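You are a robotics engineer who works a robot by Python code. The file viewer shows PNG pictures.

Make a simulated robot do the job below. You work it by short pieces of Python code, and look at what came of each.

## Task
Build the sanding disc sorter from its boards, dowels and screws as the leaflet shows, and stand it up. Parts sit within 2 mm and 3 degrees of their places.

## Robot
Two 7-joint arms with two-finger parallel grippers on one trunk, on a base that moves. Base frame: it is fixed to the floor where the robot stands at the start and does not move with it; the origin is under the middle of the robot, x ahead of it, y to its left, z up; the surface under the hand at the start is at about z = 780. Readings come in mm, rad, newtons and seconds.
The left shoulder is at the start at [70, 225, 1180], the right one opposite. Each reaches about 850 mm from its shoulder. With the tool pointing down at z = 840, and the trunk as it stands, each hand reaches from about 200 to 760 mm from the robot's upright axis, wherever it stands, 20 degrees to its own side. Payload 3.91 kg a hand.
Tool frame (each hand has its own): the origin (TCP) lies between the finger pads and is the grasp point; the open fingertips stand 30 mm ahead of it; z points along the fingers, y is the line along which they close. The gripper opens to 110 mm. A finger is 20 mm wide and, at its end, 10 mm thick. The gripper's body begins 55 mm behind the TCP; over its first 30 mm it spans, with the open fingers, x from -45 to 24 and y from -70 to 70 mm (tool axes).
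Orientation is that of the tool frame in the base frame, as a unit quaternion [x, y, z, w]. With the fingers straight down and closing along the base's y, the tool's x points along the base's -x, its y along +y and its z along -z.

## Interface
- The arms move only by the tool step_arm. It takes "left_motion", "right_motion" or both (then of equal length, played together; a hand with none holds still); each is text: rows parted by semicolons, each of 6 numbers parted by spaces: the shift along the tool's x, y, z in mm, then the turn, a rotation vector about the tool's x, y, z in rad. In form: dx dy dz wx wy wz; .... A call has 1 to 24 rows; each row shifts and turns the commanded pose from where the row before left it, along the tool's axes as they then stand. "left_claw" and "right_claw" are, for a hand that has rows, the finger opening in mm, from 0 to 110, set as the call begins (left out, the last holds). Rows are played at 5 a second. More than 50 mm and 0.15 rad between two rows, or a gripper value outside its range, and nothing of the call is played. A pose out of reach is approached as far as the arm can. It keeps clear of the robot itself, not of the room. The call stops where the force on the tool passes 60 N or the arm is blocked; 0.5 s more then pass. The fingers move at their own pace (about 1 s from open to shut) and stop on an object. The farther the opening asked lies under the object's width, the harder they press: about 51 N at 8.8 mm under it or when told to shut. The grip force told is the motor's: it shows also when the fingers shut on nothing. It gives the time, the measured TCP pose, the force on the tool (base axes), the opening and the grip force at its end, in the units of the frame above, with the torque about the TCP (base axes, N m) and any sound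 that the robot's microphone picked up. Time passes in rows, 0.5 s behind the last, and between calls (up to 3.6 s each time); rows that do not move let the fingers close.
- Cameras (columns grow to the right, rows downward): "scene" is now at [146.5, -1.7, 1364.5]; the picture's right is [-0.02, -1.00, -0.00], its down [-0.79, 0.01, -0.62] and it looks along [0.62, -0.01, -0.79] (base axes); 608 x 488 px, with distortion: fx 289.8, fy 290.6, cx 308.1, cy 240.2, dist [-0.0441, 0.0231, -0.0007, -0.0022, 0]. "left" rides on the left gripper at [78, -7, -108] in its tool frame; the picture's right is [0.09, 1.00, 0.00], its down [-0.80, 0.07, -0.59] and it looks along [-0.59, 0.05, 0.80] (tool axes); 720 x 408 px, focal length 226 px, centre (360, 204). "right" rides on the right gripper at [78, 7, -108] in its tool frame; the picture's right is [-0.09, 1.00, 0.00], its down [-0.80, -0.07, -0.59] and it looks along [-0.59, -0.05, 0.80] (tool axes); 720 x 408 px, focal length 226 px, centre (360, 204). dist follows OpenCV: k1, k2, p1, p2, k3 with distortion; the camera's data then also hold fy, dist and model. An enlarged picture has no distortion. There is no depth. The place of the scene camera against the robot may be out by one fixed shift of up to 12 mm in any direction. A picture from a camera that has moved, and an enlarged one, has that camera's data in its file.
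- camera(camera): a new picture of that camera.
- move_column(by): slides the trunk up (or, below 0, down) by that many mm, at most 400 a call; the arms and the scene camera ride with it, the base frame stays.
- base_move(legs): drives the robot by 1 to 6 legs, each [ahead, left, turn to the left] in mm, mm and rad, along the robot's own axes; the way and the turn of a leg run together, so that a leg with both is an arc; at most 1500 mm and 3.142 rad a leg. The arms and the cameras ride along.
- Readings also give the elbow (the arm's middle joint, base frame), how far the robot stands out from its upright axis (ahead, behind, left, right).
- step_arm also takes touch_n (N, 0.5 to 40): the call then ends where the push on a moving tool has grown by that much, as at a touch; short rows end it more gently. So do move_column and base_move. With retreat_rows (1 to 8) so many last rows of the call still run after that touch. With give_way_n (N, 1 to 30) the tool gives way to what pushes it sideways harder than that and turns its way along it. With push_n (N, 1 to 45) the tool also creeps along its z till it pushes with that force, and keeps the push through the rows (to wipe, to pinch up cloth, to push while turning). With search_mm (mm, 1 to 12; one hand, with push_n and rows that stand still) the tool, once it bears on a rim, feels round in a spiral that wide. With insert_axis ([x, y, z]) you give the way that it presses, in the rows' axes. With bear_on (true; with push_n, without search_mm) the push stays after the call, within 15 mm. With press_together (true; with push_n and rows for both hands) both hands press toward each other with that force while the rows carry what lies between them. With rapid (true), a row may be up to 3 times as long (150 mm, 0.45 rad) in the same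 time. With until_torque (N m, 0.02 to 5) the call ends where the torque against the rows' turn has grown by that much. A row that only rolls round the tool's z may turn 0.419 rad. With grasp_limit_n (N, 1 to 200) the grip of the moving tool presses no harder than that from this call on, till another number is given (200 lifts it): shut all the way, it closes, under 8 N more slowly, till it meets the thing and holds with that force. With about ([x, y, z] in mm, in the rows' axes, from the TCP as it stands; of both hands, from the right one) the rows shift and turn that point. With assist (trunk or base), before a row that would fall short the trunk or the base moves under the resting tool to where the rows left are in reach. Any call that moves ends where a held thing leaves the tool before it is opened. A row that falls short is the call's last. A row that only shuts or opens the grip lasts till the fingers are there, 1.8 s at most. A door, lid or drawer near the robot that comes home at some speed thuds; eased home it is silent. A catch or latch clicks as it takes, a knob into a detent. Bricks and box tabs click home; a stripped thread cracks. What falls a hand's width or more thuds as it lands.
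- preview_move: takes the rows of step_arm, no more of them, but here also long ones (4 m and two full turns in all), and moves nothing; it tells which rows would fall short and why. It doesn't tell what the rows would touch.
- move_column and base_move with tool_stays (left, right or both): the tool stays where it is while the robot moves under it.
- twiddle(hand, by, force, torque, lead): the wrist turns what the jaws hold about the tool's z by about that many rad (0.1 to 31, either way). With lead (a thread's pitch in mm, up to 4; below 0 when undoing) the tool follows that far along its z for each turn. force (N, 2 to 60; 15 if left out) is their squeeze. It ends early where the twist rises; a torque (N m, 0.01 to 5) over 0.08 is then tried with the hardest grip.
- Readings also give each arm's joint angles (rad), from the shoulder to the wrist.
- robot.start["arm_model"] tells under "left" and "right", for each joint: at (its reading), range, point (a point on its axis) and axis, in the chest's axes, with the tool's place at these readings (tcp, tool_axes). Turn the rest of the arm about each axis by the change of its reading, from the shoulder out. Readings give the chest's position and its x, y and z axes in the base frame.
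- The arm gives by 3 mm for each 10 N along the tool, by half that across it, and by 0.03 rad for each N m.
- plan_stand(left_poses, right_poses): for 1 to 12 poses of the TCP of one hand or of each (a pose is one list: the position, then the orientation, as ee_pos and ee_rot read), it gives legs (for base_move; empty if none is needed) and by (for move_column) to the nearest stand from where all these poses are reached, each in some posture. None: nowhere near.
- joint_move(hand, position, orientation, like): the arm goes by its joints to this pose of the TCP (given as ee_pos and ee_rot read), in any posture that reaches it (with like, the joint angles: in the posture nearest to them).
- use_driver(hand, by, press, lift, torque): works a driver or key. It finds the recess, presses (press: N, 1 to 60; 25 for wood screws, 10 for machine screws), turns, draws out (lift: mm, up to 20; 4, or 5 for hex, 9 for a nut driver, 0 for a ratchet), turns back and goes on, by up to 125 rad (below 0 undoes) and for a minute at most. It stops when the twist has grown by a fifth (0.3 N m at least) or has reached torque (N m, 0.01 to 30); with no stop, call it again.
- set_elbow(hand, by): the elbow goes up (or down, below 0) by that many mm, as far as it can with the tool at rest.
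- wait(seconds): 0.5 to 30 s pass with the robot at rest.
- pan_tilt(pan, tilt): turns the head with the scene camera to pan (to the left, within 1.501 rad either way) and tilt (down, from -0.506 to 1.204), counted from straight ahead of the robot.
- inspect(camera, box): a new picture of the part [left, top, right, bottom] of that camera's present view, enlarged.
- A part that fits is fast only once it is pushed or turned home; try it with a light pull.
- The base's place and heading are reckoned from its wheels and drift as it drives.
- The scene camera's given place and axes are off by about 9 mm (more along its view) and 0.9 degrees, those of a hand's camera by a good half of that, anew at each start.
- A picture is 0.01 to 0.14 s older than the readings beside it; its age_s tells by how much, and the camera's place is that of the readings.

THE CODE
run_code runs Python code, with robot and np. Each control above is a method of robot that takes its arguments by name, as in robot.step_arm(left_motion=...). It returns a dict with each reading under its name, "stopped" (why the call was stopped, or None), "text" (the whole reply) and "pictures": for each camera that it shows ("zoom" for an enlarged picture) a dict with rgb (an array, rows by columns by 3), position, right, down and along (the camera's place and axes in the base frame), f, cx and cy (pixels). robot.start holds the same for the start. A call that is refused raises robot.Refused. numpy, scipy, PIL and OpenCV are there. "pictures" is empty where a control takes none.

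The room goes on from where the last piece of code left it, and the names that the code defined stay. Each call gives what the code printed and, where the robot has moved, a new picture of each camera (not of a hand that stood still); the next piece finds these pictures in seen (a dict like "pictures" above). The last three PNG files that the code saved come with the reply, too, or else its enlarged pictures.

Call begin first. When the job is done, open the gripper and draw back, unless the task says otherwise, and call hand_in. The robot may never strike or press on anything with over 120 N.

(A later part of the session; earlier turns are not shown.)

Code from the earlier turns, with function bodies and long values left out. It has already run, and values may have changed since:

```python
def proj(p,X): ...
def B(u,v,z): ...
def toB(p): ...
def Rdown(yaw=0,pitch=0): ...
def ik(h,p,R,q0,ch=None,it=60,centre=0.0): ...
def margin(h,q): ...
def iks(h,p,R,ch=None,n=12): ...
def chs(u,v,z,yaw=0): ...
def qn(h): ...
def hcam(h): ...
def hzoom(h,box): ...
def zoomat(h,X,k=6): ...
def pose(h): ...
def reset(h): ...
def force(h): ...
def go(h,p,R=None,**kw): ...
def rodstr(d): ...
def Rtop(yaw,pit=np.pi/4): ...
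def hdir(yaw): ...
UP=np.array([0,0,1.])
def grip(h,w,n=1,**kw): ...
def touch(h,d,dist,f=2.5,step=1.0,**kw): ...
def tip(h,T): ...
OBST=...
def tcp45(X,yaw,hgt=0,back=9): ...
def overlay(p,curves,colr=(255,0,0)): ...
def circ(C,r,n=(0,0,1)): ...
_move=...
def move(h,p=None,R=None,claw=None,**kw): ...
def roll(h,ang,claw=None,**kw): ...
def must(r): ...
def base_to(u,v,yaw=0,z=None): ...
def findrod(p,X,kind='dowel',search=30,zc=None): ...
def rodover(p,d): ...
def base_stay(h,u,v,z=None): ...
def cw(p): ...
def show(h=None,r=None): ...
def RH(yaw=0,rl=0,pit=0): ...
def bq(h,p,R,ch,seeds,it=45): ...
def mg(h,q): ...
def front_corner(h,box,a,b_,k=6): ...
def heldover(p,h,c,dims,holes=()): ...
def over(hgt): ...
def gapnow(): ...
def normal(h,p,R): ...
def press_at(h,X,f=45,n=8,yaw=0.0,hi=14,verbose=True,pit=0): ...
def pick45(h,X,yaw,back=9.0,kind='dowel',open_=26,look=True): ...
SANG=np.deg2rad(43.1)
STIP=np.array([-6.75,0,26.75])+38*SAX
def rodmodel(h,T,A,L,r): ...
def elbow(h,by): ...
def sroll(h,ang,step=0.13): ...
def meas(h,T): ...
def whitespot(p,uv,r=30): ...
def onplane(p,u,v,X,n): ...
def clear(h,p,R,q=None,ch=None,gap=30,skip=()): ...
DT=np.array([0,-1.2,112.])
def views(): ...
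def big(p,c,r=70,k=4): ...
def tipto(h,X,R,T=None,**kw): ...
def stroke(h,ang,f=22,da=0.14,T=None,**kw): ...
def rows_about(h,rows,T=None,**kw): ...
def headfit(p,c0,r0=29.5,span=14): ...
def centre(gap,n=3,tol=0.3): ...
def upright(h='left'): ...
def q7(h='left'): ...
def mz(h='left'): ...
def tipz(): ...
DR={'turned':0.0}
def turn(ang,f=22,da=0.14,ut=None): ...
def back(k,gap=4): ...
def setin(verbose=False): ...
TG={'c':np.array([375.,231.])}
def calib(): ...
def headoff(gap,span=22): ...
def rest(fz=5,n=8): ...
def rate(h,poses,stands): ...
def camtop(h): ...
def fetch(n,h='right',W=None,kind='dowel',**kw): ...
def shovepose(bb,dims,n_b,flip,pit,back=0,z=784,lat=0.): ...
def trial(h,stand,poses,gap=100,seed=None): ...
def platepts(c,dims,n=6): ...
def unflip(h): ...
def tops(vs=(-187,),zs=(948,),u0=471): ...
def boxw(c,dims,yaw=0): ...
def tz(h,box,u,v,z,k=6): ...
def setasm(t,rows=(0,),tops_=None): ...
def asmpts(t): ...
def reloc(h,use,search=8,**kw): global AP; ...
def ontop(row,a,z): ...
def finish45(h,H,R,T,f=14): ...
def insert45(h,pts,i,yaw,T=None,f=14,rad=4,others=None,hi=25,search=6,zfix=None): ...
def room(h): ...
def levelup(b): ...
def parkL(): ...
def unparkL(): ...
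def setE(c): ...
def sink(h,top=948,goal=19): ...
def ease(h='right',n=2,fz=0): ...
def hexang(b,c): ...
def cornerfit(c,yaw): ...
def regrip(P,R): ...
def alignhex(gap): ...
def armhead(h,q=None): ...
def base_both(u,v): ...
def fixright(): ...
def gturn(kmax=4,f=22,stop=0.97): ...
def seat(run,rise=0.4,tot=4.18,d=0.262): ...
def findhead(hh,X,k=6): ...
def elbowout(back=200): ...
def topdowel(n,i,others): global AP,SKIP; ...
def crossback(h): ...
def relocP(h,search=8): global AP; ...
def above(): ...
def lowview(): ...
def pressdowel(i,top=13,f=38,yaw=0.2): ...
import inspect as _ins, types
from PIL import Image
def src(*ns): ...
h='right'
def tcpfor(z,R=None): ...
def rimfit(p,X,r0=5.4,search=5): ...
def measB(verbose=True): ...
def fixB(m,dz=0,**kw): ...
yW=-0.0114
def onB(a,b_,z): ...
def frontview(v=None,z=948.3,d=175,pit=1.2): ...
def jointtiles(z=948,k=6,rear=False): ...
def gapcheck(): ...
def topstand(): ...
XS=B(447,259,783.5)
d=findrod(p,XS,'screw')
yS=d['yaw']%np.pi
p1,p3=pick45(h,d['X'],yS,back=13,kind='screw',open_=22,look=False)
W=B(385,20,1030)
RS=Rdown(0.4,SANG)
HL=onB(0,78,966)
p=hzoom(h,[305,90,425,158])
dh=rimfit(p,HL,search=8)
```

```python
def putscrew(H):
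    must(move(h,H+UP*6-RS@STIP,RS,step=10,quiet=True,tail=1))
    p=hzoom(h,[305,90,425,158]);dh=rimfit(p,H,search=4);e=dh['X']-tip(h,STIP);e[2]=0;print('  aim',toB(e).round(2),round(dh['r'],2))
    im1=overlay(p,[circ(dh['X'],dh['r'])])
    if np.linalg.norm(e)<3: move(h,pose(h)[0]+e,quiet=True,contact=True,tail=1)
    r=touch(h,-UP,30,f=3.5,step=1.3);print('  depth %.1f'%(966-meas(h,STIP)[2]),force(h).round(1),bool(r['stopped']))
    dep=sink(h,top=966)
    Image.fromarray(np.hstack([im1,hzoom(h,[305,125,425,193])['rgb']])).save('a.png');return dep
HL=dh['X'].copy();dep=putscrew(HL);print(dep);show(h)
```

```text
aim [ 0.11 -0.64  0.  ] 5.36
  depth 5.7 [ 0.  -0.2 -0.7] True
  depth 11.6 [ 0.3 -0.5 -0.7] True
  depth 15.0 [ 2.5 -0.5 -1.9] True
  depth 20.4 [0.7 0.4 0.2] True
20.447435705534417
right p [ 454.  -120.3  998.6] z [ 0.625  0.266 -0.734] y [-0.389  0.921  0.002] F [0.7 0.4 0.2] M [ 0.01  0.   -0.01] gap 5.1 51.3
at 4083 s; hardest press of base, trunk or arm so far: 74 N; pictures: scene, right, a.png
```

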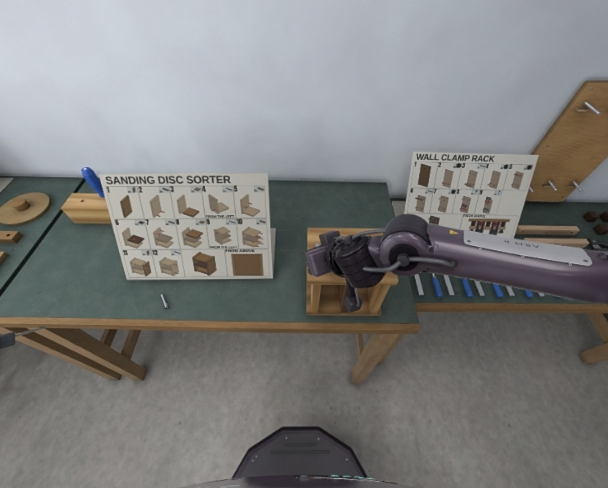

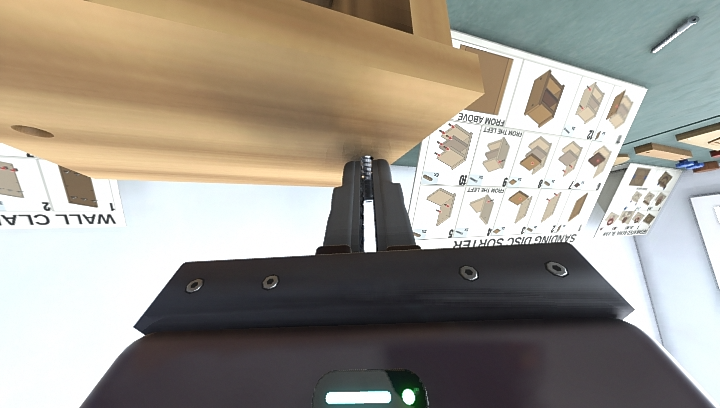

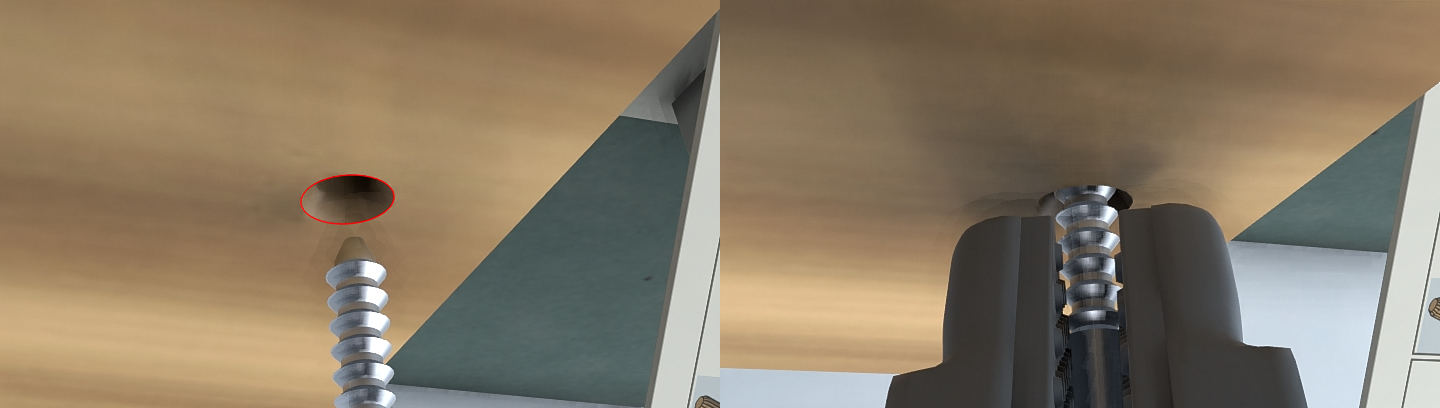

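```python
grip(h,24,2);must(move(h,pose(h)[0]+UP*45,step=10,quiet=True,contact=True));reset(h)
pz=zoomat(h,HL+UP*14,5);Image.fromarray(overlay(pz,[circ(HL+UP*28.5,5),circ(HL,5.4)])).save('b.png')
OBST['scrL']=((toB(HL)[0]-6,toB(HL)[1]-6,966),(toB(HL)[0]+6,toB(HL)[1]+6,996))
must(move(h,B(420,-120,1085),RS,quiet=True,claw=44))
base_to(-50,150,z=1335)
W=B(385,60,1015)
must(move(h,W,Rdown(0.55,np.pi/4),claw=44,quiet=True));print(qn(h))
must(roll(h,-np.pi,quiet=True));print(qn(h))
XS=B(444,299,783.5)
must(go(h,tcp45(XS,0.6,45,13),Rtop(0.6),claw=44,quiet=True));room(h)
p=zoomat(h,XS,4);d=findrod(p,XS,'screw');print(rodstr(d))
Image.fromarray(rodover(p,d) if d else p['rgb']).save('a.png')
```

```text
base [-48.526 148.017  -0.004]
[ 1.07   1.082 -1.618  2.276 -0.401 -0.742  1.578]
[ 1.532  0.993 -2.119  2.276 -0.274 -0.716 -1.4  ]
  room {} [ 1.107  0.099 -2.051  1.396 -0.14  -0.74  -1.346] [ 272.  -94. 1193.]
at [443.2 300.  784.2] yaw 0.565 L 48.4 W 3.9 ends 3.7/4.1
at 4096 s; hardest press of base, trunk or arm so far: 74 N; pictures: scene, right, left, b.png, a.png
```

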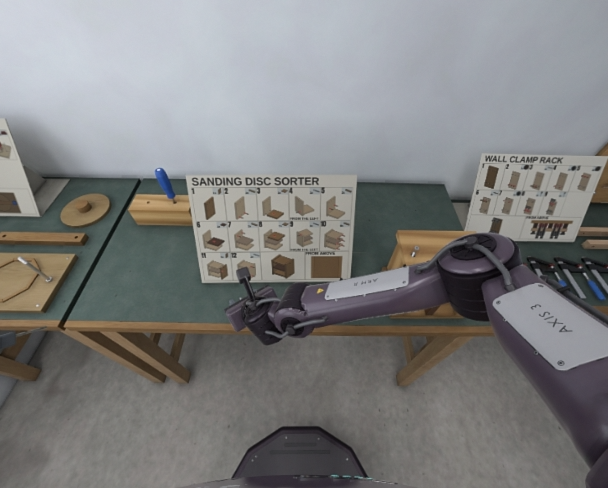

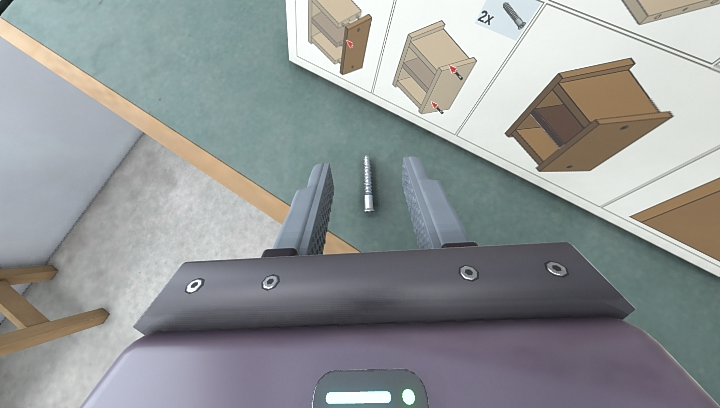

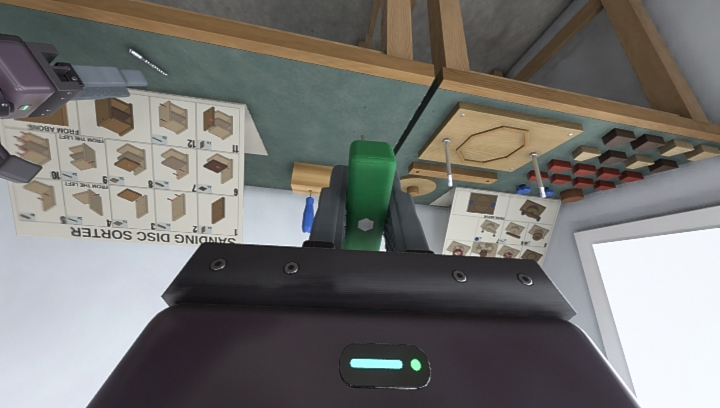

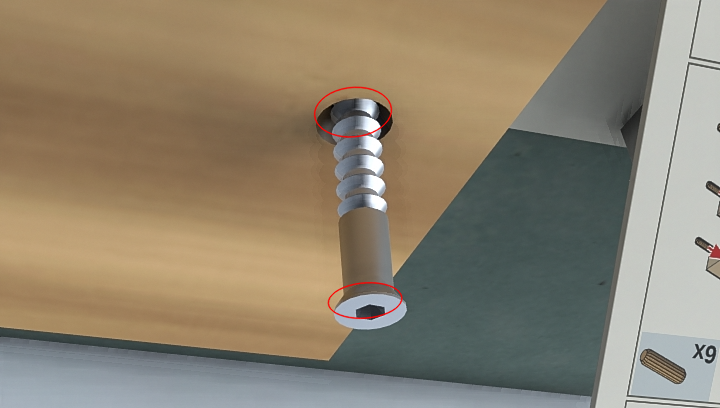

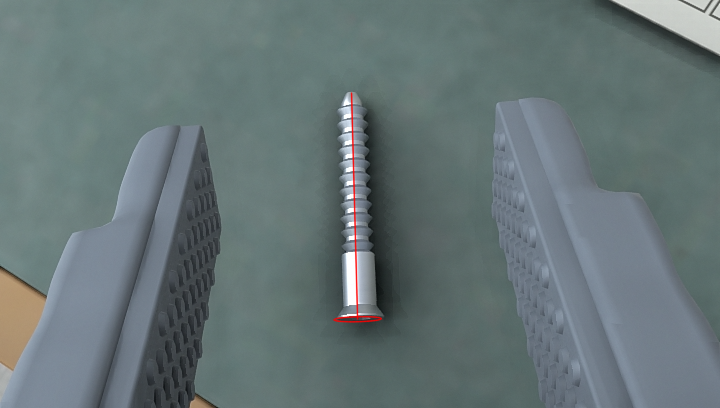

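```python
yS=d['yaw']%np.pi
p1,p3=pick45(h,d['X'],yS,back=13,kind='screw',open_=22,look=False)
Image.fromarray(np.hstack([p1['rgb'],p3['rgb']])).save('b.png')
W=B(385,60,1030)
must(move(h,W,Rtop(0.55),quiet=True));must(roll(h,np.pi,quiet=True));print(qn(h))
must(move(h,B(400,60,1105),RS,quiet=True))
base_to(-60,-200,z=1345)
HR=HL-hdir(yW+np.pi/2)*156
must(go(h,HR+UP*22-RS@STIP,RS,quiet=True));room(h)
p=hzoom(h,[305,90,425,158]);dh=rimfit(p,HR,search=8);print(toB(dh['X']).round(2),dh['r'],dh['res'],dh['n'])
Image.fromarray(overlay(p,[circ(dh['X'],dh['r']),circ(tip(h,STIP),1.2)])).save('a.png')
```

```text
touch -0.4 True gap 5.8
[ 1.114  1.082 -1.581  2.3   -0.508 -0.733  1.677]
base [ -64.155 -198.052   -0.012]
  room {} [ 1.208  0.848 -1.534  2.037 -0.726 -0.735  1.93 ] [ 178. -639. 1269.]
[ 474.32 -267.06  966.  ] 5.436562071203945 0.019469858775006177 46
at 4114 s; hardest press of base, trunk or arm so far: 74 N; pictures: scene, right, left, b.png, a.png
```

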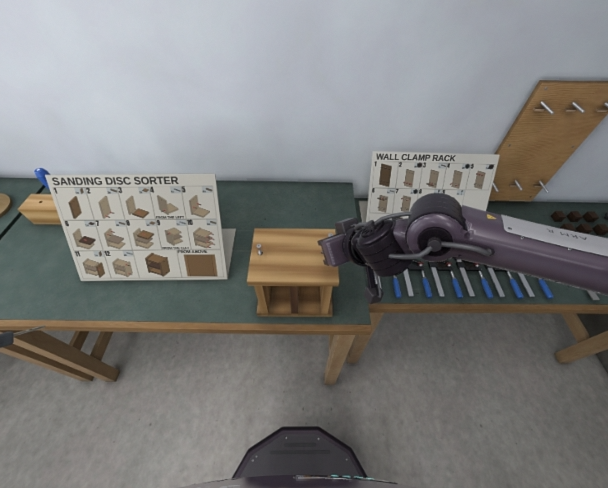

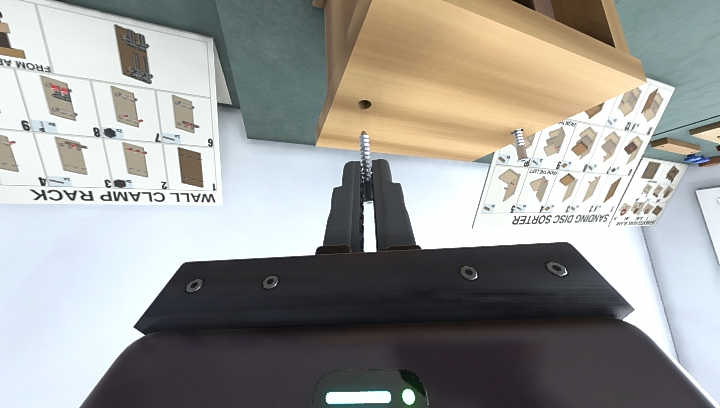

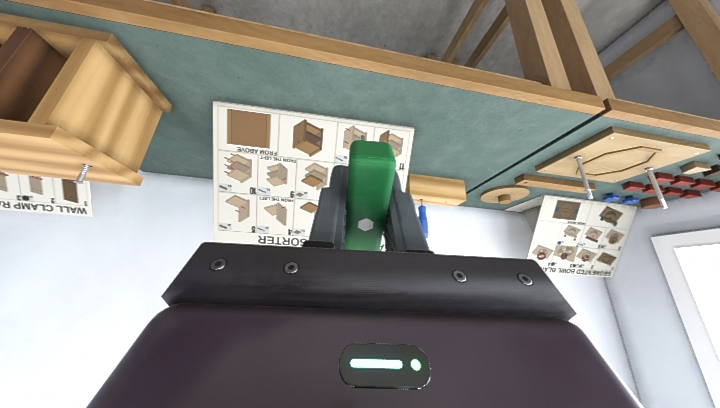

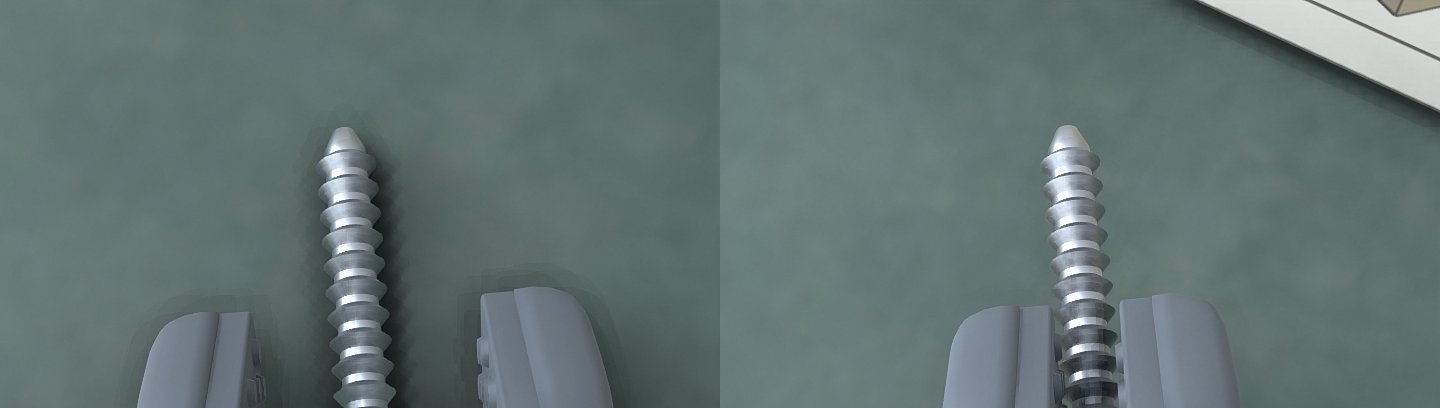

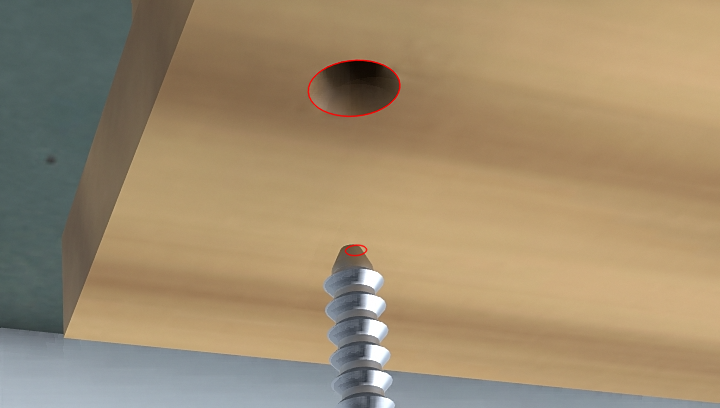

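```python
HR=dh['X'].copy();dep=putscrew(HR);print(dep);show(h)
```

```text
aim [-2.64 -0.87  0.  ] 5.34
  depth 6.6 [0.6 0.2 0.3] True
  depth 6.1 [ 0.2  1.  -0.1] True
  depth 6.9 [0.9 1.4 0.3] True
  depth 6.4 [0.8 1.2 0.4] True
  depth 18.6 [3.6 1.  0.7] True
  depth 20.0 [ 0.5 -0.1  0.2] True
20.011380313865175
right p [ 452.5 -274.9  999. ] z [ 0.628  0.262 -0.733] y [-0.386  0.923 -0.001] F [ 0.5 -0.1  0.2] M [-0.02 -0.01  0.01] gap 5.8 51.2
at 4130 s; hardest press of base, trunk or arm so far: 74 N; pictures: scene, right, a.png
```

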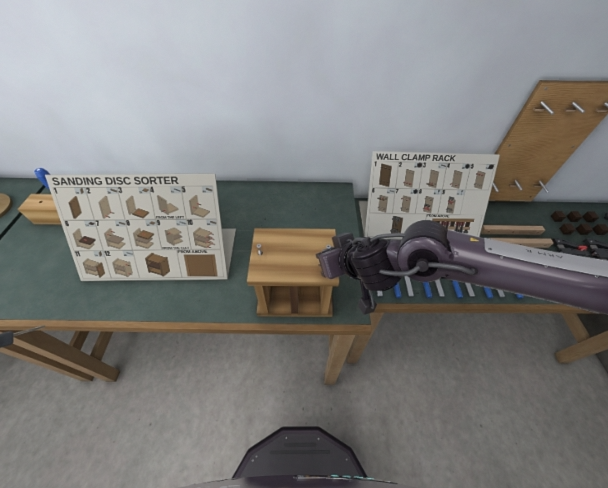

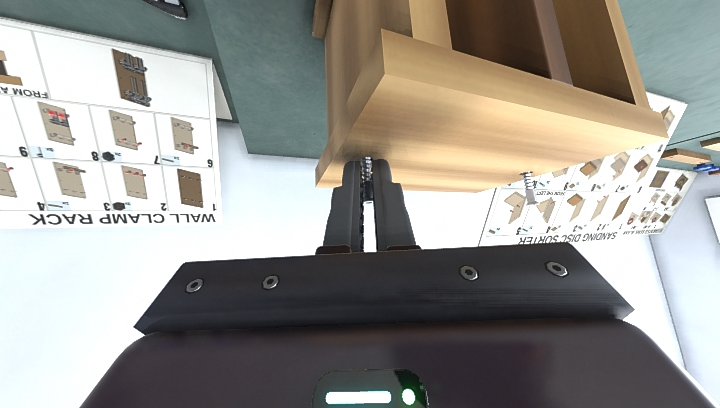

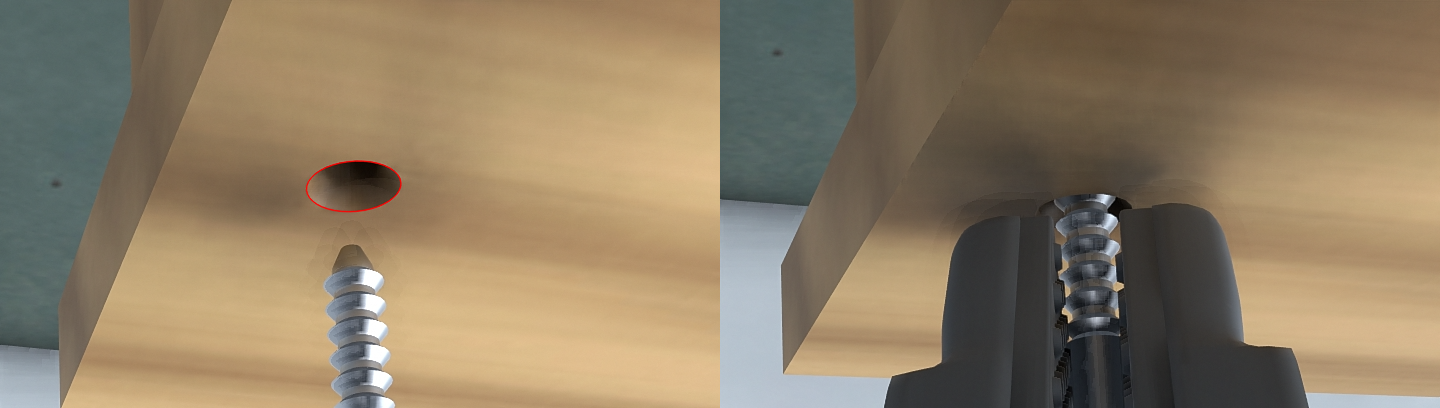

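```python
grip(h,24,2);must(move(h,pose(h)[0]+UP*45,step=10,quiet=True,contact=True));reset(h)
pz=zoomat(h,HR+UP*14,5);Image.fromarray(overlay(pz,[circ(HR+UP*28.5,5),circ(HR,5.4)])).save('b.png')
OBST['scrR']=((toB(HR)[0]-6,toB(HR)[1]-6,966),(toB(HR)[0]+6,toB(HR)[1]+6,996))
cW=np.r_[toB((HL+HR)/2)[:2],948];print(cW)
must(move(h,B(400,-290,1080),RS,quiet=True,claw=44))
base_to(-170,-160,z=1345)
must(move(h,B(315,-220,1010),Rdown(0.2,0.9),quiet=True));print(qn(h))
must(move(h,B(320,cW[1],950),RH(yW,np.pi),quiet=True));print(qn(h))
sroll(h,-np.pi);print(qn(h))
must(go(h,B(335,cW[1],872),RH(yW,0),quiet=True));room(h)
p=hcam(h);Image.fromarray(overlay(p,boxw((cW[0],cW[1],873),(150,18,150),yW)+boxw((cW[0],cW[1],957),(150,200,18),yW))).resize((1440,816)).save('a.png')
```

```text
[ 474.535 -189.968  948.   ]
base [-167.405 -160.271    0.001]
[ 1.152  0.794 -1.801  2.103 -0.161 -1.127  1.77 ]
[-0.176  0.042 -0.771  1.503  0.801  0.223  0.096]
[ 0.201  0.253 -1.344  1.407  1.274 -0.15  -2.728]
  room {} [ 0.199  0.065 -1.279  0.944  1.223  0.003 -2.477] [ -50. -381. 1053.]
at 4148 s; hardest press of base, trunk or arm so far: 74 N; pictures: scene, right, left, b.png, a.png
```

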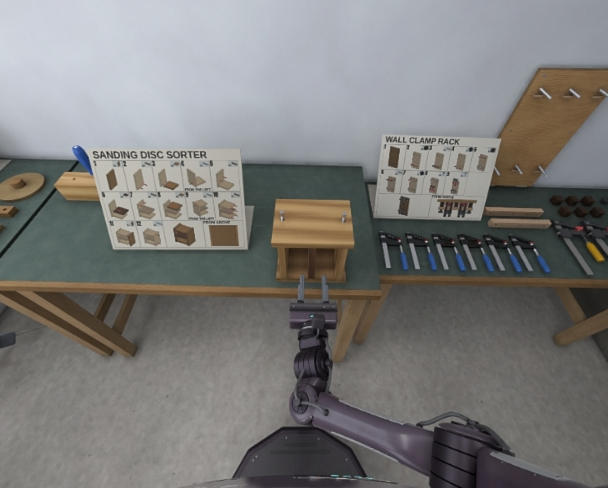

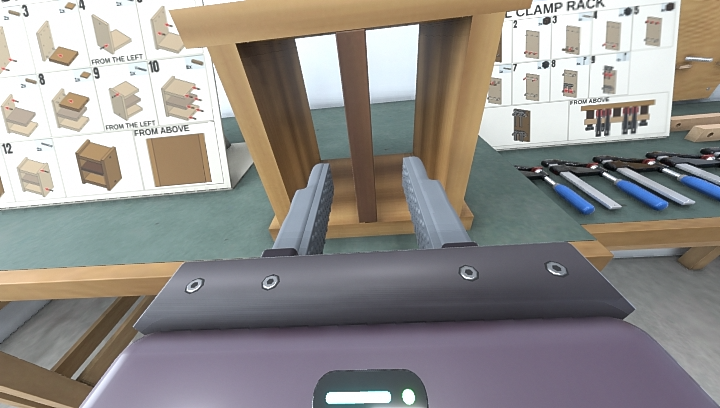

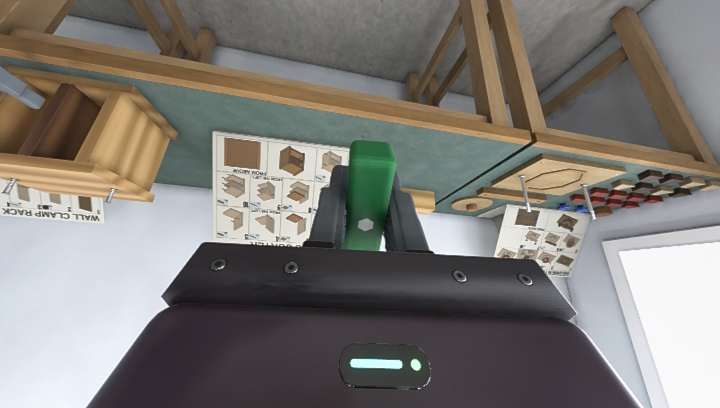

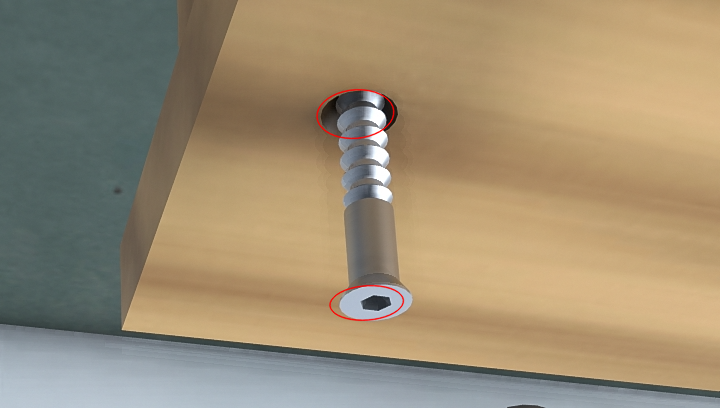

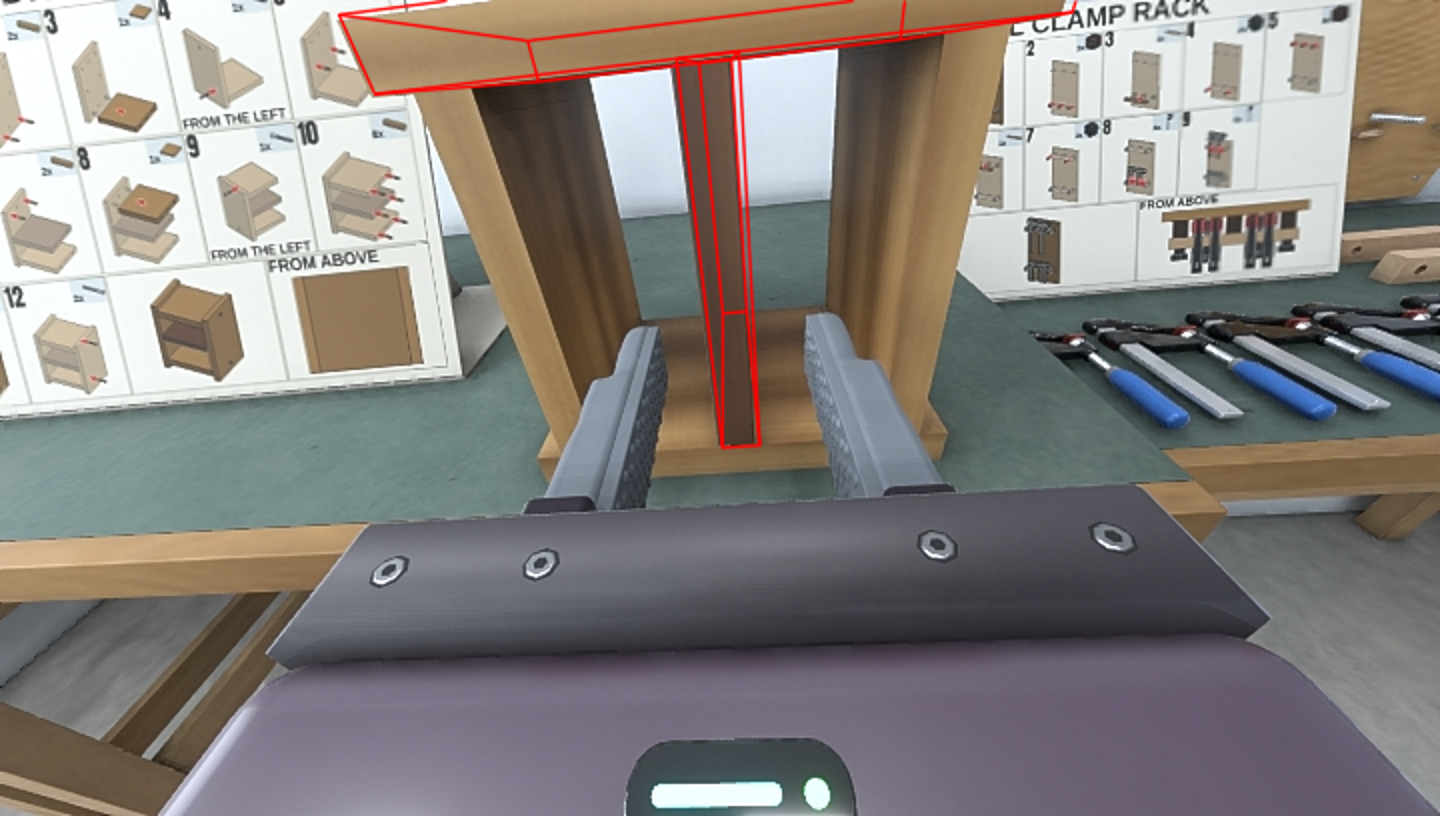

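```python
cW[1]+=1.3
SKIP={'green','asm'}
PG=B(cW[0]-46,cW[1]+0.5,872);RG=RH(yW,0)
r=move(h,PG,RG,step=12,touch_n=5,quiet=True);must(r)
elbow(h,50);print(qn(h))
base_stay(h,0,-165);print(qn(h));show(h)
_move(h,PG,RG,contact=True,n=3,tail=2,quiet=True)
Image.fromarray(hcam(h)['rgb']).save('a.png')
```

```text
right [ 0.787 -0.044 -2.423  0.602  1.03  -1.044 -1.536]
[ 0.787 -0.044 -2.423  0.602  1.03  -1.044 -1.536]
Traceback (most recent call last):
  File "code288", line 6, in <module>
    base_stay(h,0,-165);print(qn(h));show(h)
    ~~~~~~~~~^^^^^^^^^^
  File "code45", line 10, in base_stay
    if e>0.004: raise Exception('hand cannot stay %s'%q)
                ^^^^^^^^^^^^^^^^^^^^^^^^^^^^^^^^^^^^^^^^
Exception: hand cannot stay [ 0.453 -0.17  -2.566  0.394  1.466 -1.148 -1.852]
at 4155 s; hardest press of base, trunk or arm so far: 74 N; pictures: scene, right
```

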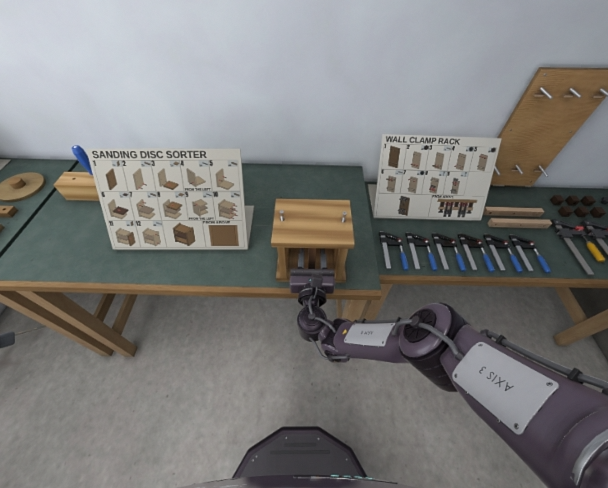

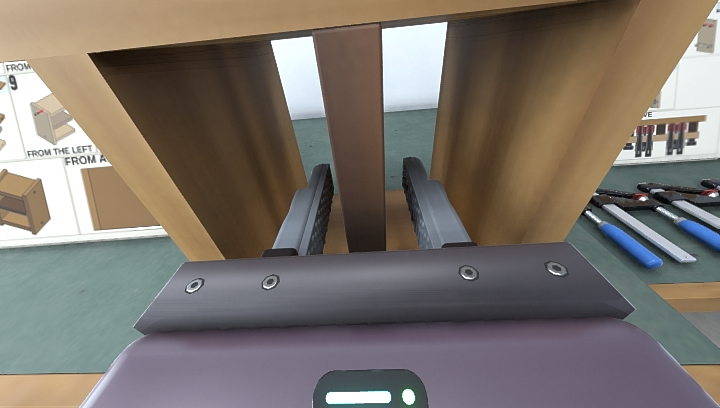

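```python
elbow(h,-60);print(qn(h));show(h)
print(robot.start['arm_model']['right'].keys() if isinstance(robot.start['arm_model']['right'],dict) else 0)
RD0=Rdown(-np.pi/2+0.22,0)
for st in [(0,-165,1345),(0,-165,1310),(0,-165,1380),(-20,-175,1345)]:
    ch=chs(*st);q,e=ik(h,PG,RG,qn(h),ch)
    print(st,'R track',q.round(2),round(e,4),round(margin(h,q),2),'| any',[(round(margin(h,x),2),x.round(1).tolist()) for x in iks(h,PG,RG,ch,8)[:2]])
    for z in (1010,966):
        P=np.r_[HL[:2],z]-RD0@DT
        print('    L',z,[(round(margin('left',x),2),x.round(1).tolist()) for x in iks('left',P,RD0,ch,8)[:1]])
```

```text
right [ 0.429 -0.098 -1.306  0.527  1.107 -0.049 -2.25 ]
[ 0.429 -0.098 -1.306  0.527  1.107 -0.049 -2.25 ]
right p [ 428.5 -188.5  871.3] z [ 1.    -0.015 -0.001] y [-0.015 -1.     0.007] F [ 0.6  0.8 -0.8] M [0.01 0.02 0.01] gap 44.4 0.1
dict_keys(['at', 'range', 'point', 'axis', 'slides', 'tcp', 'tool_axes'])
(0, -165, 1345) R track [ 0.16  0.11 -1.51  1.03  1.43 -0.1  -2.49] 0.0 0.04 | any [(0.23, [-0.0, 0.1, -1.2, 1.1, 1.2, 0.2, -2.6]), (0.01, [-0.5, -0.4, -0.1, 1.3, -0.0, 0.7, 2.7])]
    L 1010 [(0.26, [2.0, 0.3, -2.0, 1.7, -1.2, 0.4, 1.6])]
    L 966 [(0.27, [1.9, 0.3, -2.0, 1.7, -1.2, 0.3, 1.6])]
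(0, -165, 1310) R track [ 0.18  0.19 -1.54  1.24  1.45 -0.16 -2.61] 0.0 0.01 | any [(0.23, [-0.0, 0.2, -1.2, 1.3, 1.2, 0.1, -2.7])]
    L 1010 [(0.26, [2.1, 0.3, -2.0, 1.7, -1.2, 0.5, 1.6])]
    L 966 []
(0, -165, 1380) R track [ 0.14 -0.   -1.46  0.77  1.4  -0.03 -2.35] 0.0 0.06 | any [(0.23, [-0.0, -0.0, -1.1, 0.9, 1.2, 0.3, -2.5]), (0.0, [-0.4, -0.4, -0.1, 1.2, -0.1, 0.7, 2.7])]
    L 1010 [(0.27, [1.9, 0.3, -2.0, 1.7, -1.2, 0.3, 1.6])]
    L 966 [(0.27, [1.8, 0.3, -2.0, 1.6, -1.2, 0.2, 1.5])]
(-20, -175, 1345) R track [ 0.19  0.07 -1.49  0.97  1.39 -0.11 -2.47] 0.0 0.08 | any [(0.23, [0.0, 0.0, -1.2, 1.0, 1.2, 0.1, -2.6]), (0.08, [1.0, -0.2, -2.5, 1.1, -1.0, -1.8, 0.3])]
    L 1010 [(0.25, [2.0, 0.3, -2.1, 1.6, -1.2, 0.4, 1.5])]
    L 966 [(0.26, [1.9, 0.3, -2.0, 1.6, -1.2, 0.3, 1.5])]
at 4157 s; hardest press of base, trunk or arm so far: 74 N; pictures: scene, right
```

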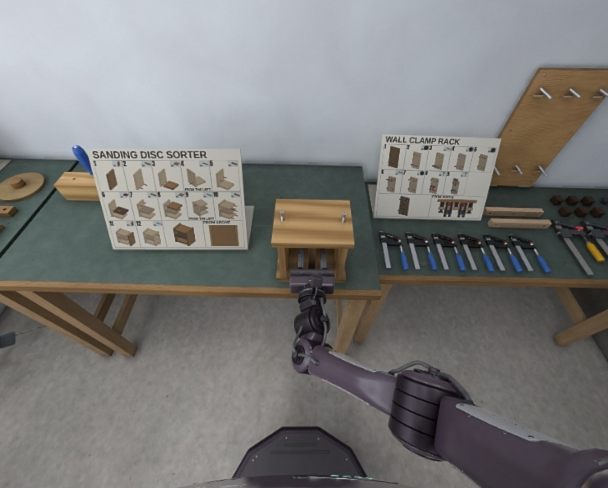

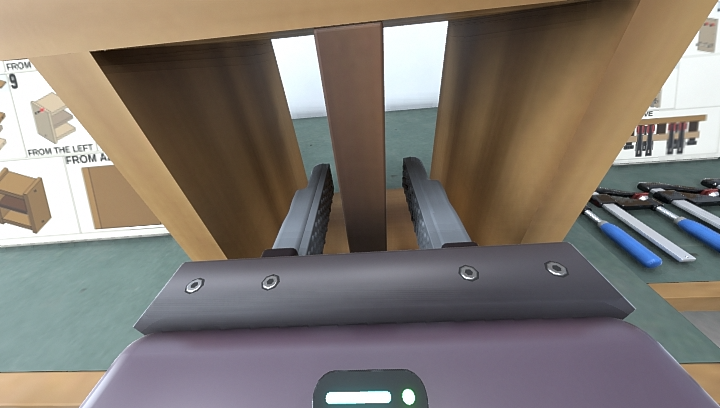

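```python
base_stay(h,0,-170);print(qn(h));show(h)
regrip(PG,RG)
unparkL()
must(tipto('left',np.r_[HL[:2],1030],RD0,quiet=True));print(qn('left'),armhead('left')[0])
HD=np.r_[HL[:2],994.5]
X,p,hf=findhead('left',HD);print(toB(X).round(1),hf)
Image.fromarray(overlay(p,[circ(X,5)])).save('a.png')
```

```text
base [   1.054 -170.817    0.008] hand [ 428. -188.  872.]
[ 0.143  0.105 -1.478  1.038  1.421 -0.077 -2.51 ]
right p [ 427.9 -188.1  871.7] z [ 1.    -0.016  0.002] y [-0.016 -1.     0.005] F [-0.7 -0.2  0.3] M [-0.    0.01 -0.01] gap 44.4 0.1
right p [ 429.  -188.6  871.6] z [ 1.    -0.008  0.003] y [-0.008 -1.    -0.   ] F [-0.1  3.1  0.1] M [-0.18 -0.76 -0.26] gap 17.9 51.1
left out [ 1.808  0.955 -1.868  1.974 -0.979  0.03   1.7  ]
[ 2.032  0.326 -1.953  1.691 -1.288  0.401  1.559] 291.5190251997871
[ 475.  -110.3  994.5] (array([363.558, 190.649]), np.float64(27.793895220541987), 60, 0.4881159969519757)
at 4171 s; hardest press of base, trunk or arm so far: 74 N; pictures: scene, right, left, a.png
```

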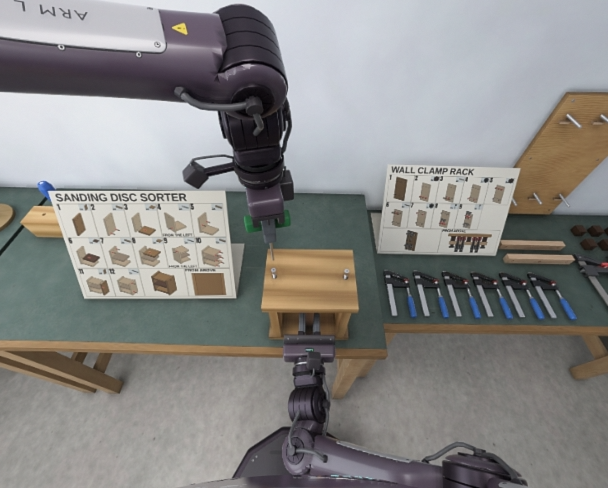

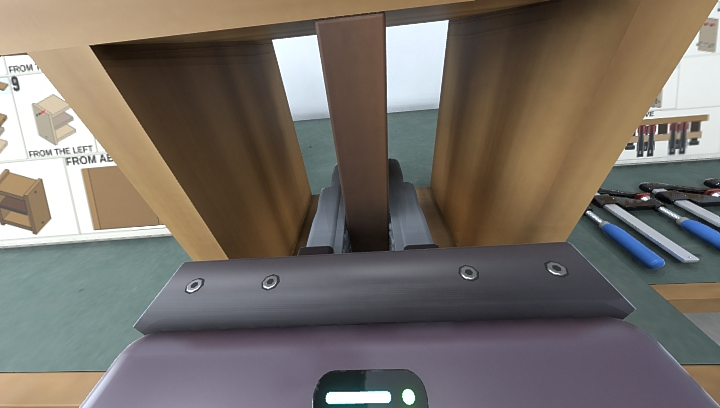

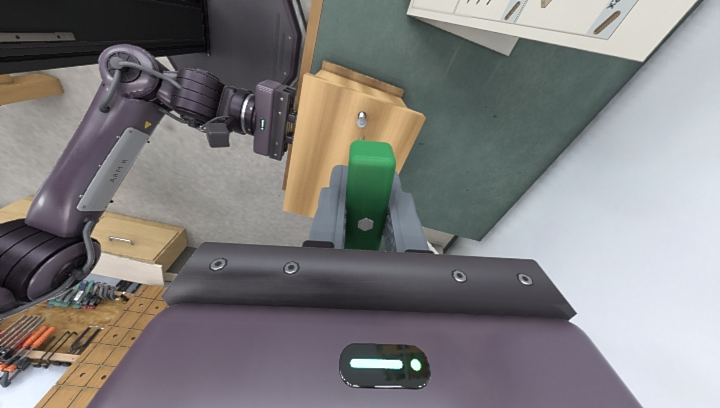

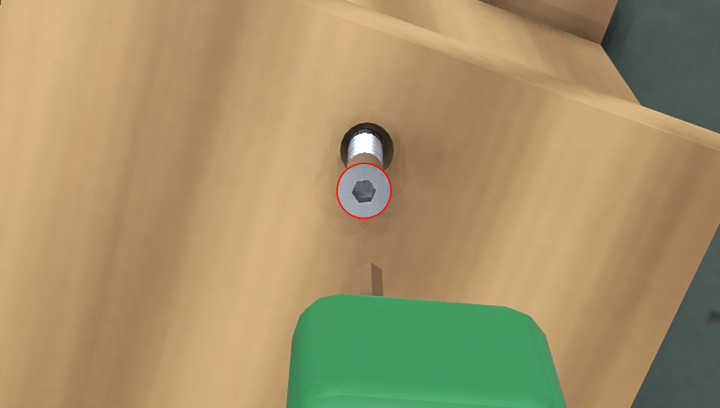

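```python
HD=X.copy()
must(tipto('left',HD+UP*14,RD0,quiet=True,step=10,tail=1));
TG['c']=np.array([375,230.5]);DR['zin']=966+28.5-2.7;DR['turned']=0.
upright();gap=tipz()-DR['zin']-2.7;print('gap',gap,q7())
b=alignhex(gap);print(q7())
gap=tipz()-DR['zin']-2.7
rows_about('left',[[0,0,(gap-5)/3,0,0,0]]*3+[[0]*6]*2)
gap=tipz()-DR['zin']-2.7;o,b2=headoff(gap);print(gap,o)
Image.fromarray(np.hstack([big(b,(375,210),80,4),big(b2,(375,210),80,4)])).save('a.png')
```

```text
(close: {'scrL': 4} )
gap 13.80045773365821 1.588
Traceback (most recent call last):
  File "code217", line 6, in alignhex
    o,b=headoff(gap,span=26);hf=headfit(b,TG['c']+np.array([o[1]*5.9,-(gap+2.7)*2.1-o[0]*5.7]),29,6);an,amp,r0=hexang(b,hf[0]);print('  off',o.round(2),'hex %.3f amp %.2f'%(an,amp))
        ~~~~~~~^^^^^^^^^^^^^
  File "code133", line 7, in headoff
    b=hzoom('left',ZB);py=TG['c'][1]-(gap+2.7)*2.1;px=TG['c'][0];hf=headfit(b,(px,py),30*218/(220+gap),span)
  File "code16", line 18, in hzoom
    def hzoom(h,box): return fix(zoom(h,box),h)
                                 ~~~~^^^^^^^
  File "code3", line 3, in zoom
    r=robot.inspect(camera=cam,box=[int(v) for v in box]); p=r['pictures']['zoom']
                                    ~~~^^^
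TypeError: int() argument must be a string, a bytes-like object or a real number, not 'tuple'
at 4173 s; hardest press of base, trunk or arm so far: 74 N; pictures: scene, left
```

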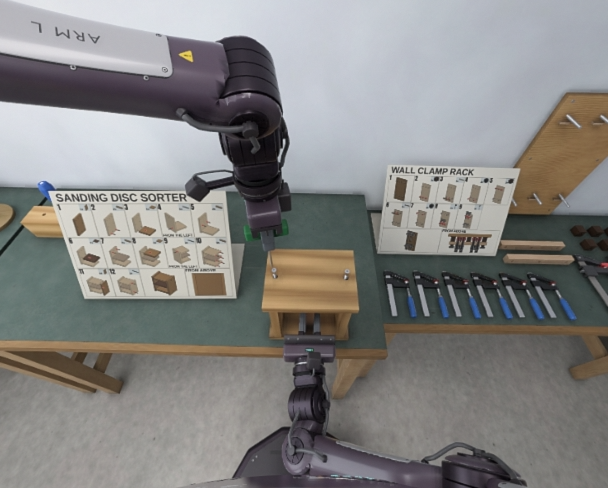

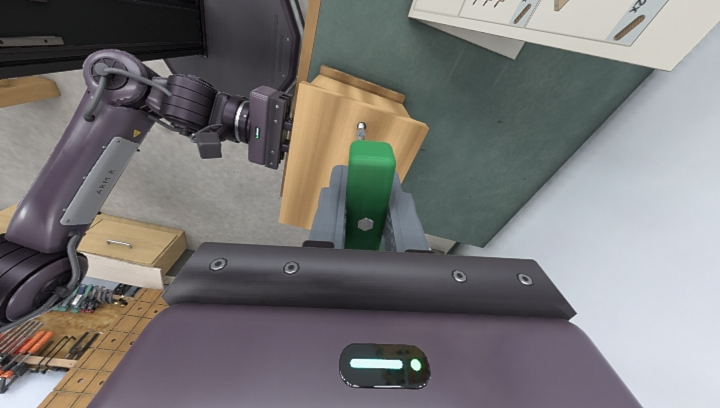

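```python
ZB=[300,100,420,168]
import dis
def gl(code):
    s={i.argval for i in dis.get_instructions(code) if i.opname=='LOAD_GLOBAL'}
    for c in code.co_consts:
        if isinstance(c,types.CodeType): s|=gl(c)
    return s
use={}
for k,v in list(globals().items()):
    if isinstance(v,types.FunctionType) and v.__code__.co_filename.startswith('code'):
        for g in gl(v.__code__):
            if g in globals() and not callable(globals()[g]) and not isinstance(globals()[g],types.ModuleType): use.setdefault(g,[]).append(k)
print({g:(u if len(u)<4 else len(u)) for g,u in use.items()})
gap=tipz()-DR['zin']-2.7
b=alignhex(gap);print(q7())
gap=tipz()-DR['zin']-2.7
rows_about('left',[[0,0,(gap-5)/3,0,0,0]]*3+[[0]*6]*2)
gap=tipz()-DR['zin']-2.7;o,b2=headoff(gap);print(gap,o)
Image.fromarray(np.hstack([big(b,(375,210),80,4),big(b2,(375,210),80,4)])).save('a.png')
```

```text
{'S': 26, 'CMD': 13, 'robot': 20, 'RB': 17, 'STD': ['extra'], 'AM': ['fk_chest'], 'CORR': 6, 'AMC': 4, 'rng': ['iks'], 'HE': 4, 'CAL': ['snapcal'], 'HE0': ['bundle', 'bundle2'], 'VAR': ['reset', 'fuse', 'touch'], 'TH': ['basexy', 'findscrew', '_findrod'], 'SKIP': 5, 'UP': 27, 'S45': ['pick45', 'tcp45'], 'OFF': ['sd_leaf', 'clear'], 'TOOLPTS': ['clear'], 'OBST': ['clear', 'setasm', 'setE'], 'DTIP': ['insert45'], 'PARTS': ['survey'], 'ROD': 4, 'QS': ['stand_score'], 'RI': ['over'], 'cH': ['over', 'gapnow'], 'mid': ['over'], 'h': 14, 'QN': ['normal'], 'HD': ['views'], 'DT': 6, 'ZB': ['headoff', 'calib'], 'TG': ['headoff', 'calib', 'alignhex'], 'DR': 8, 'AP': 7, 'DAX': ['finish45'], 'STIP': ['sink', 'putscrew'], 'IM': ['topdowel'], 'WF': ['topdowel'], 'c': ['crop'], 'PB': ['tcpfor', 'measB', 'fixB'], 'RT': ['tcpfor'], 'cW': 4, 'yW': ['measB', 'onB'], 'RS': ['putscrew']}
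  off [-2.33 -1.7 ] hex 0.386 amp 0.43
  off [-1.26 -0.22] hex 0.007 amp 0.74
  off [0.02 0.05] hex 0.003 amp 0.73
2.182
5.19676223541835 [0.315 0.382]
at 4179 s; hardest press of base, trunk or arm so far: 74 N; pictures: scene, left, a.png
```

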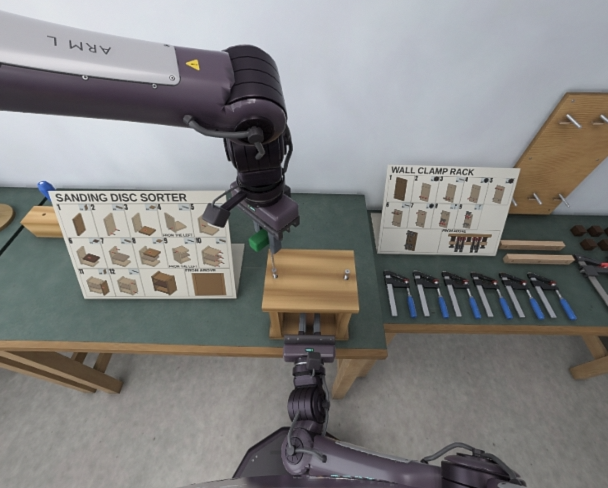

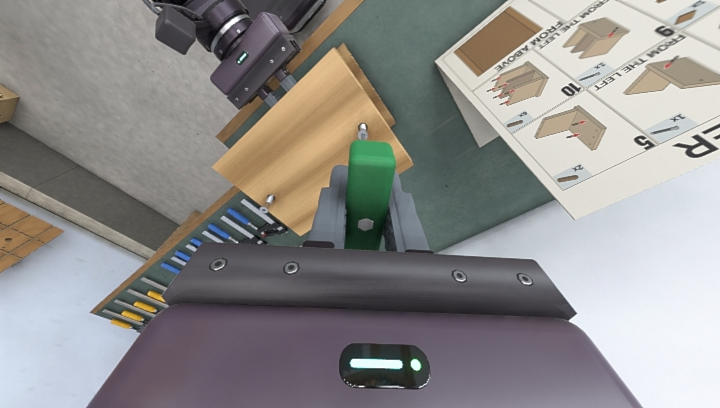

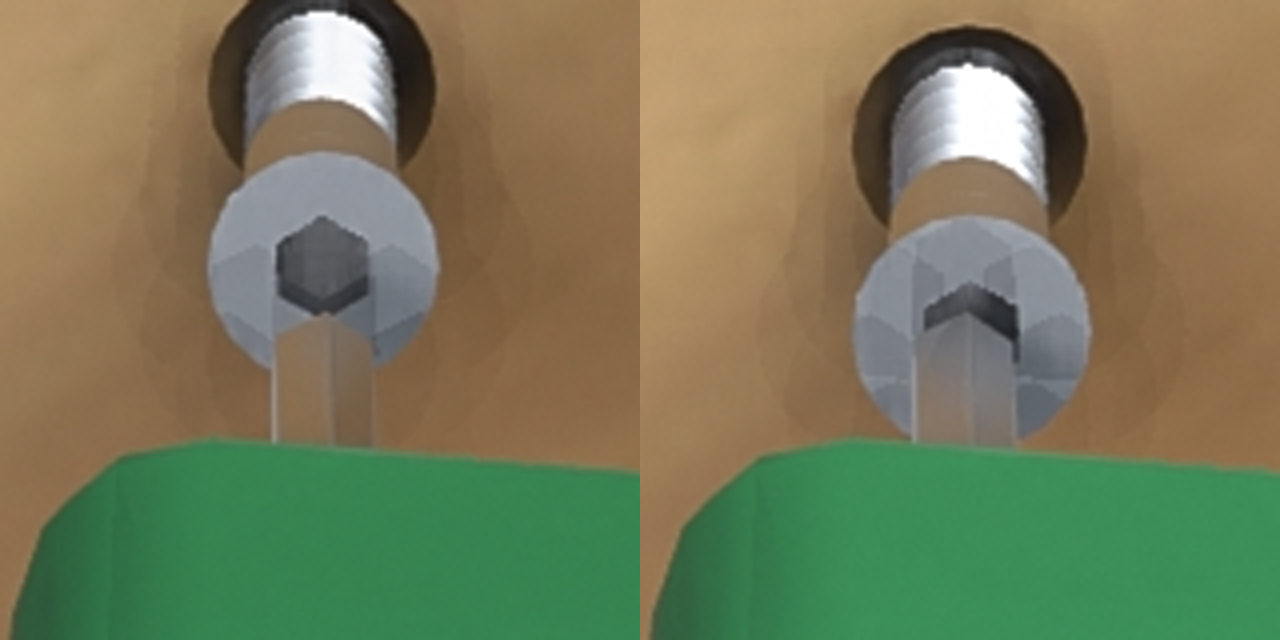

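```python
setin(True)
k=gturn(stop=1.0);print(calib(),TG['c'])
bz_=hzoom('left',ZB)
back(k);fixright()
Image.fromarray(np.hstack([big(bz_,(375,210),80,4),big(hzoom('left',ZB),(375,210),80,4)])).save('a.png')
```

```text
gap 5.2 off [0.34 0.2 ]
  gap 5.2 off [0.53 0.11]
  gap 5.2 off [-0.28  0.03]
  set in: over last depth 0.8 off [-0.28  0.03] Mz -0.01
turned 4.2 tip [ 478.1 -114.6  991.4] F [ 1.5 -0.7 19.1] Mz 0.23 q2 0.02 q7 -1.79 head 242 | right [ 0.2 -0.4  0.2]
(array([374.905, 225.805]), np.float64(30.77855306509055), 38, 0.14914190013531936) [374.905 225.805]
at 4206 s; hardest press of base, trunk or arm so far: 74 N; pictures: scene, left, a.png
```

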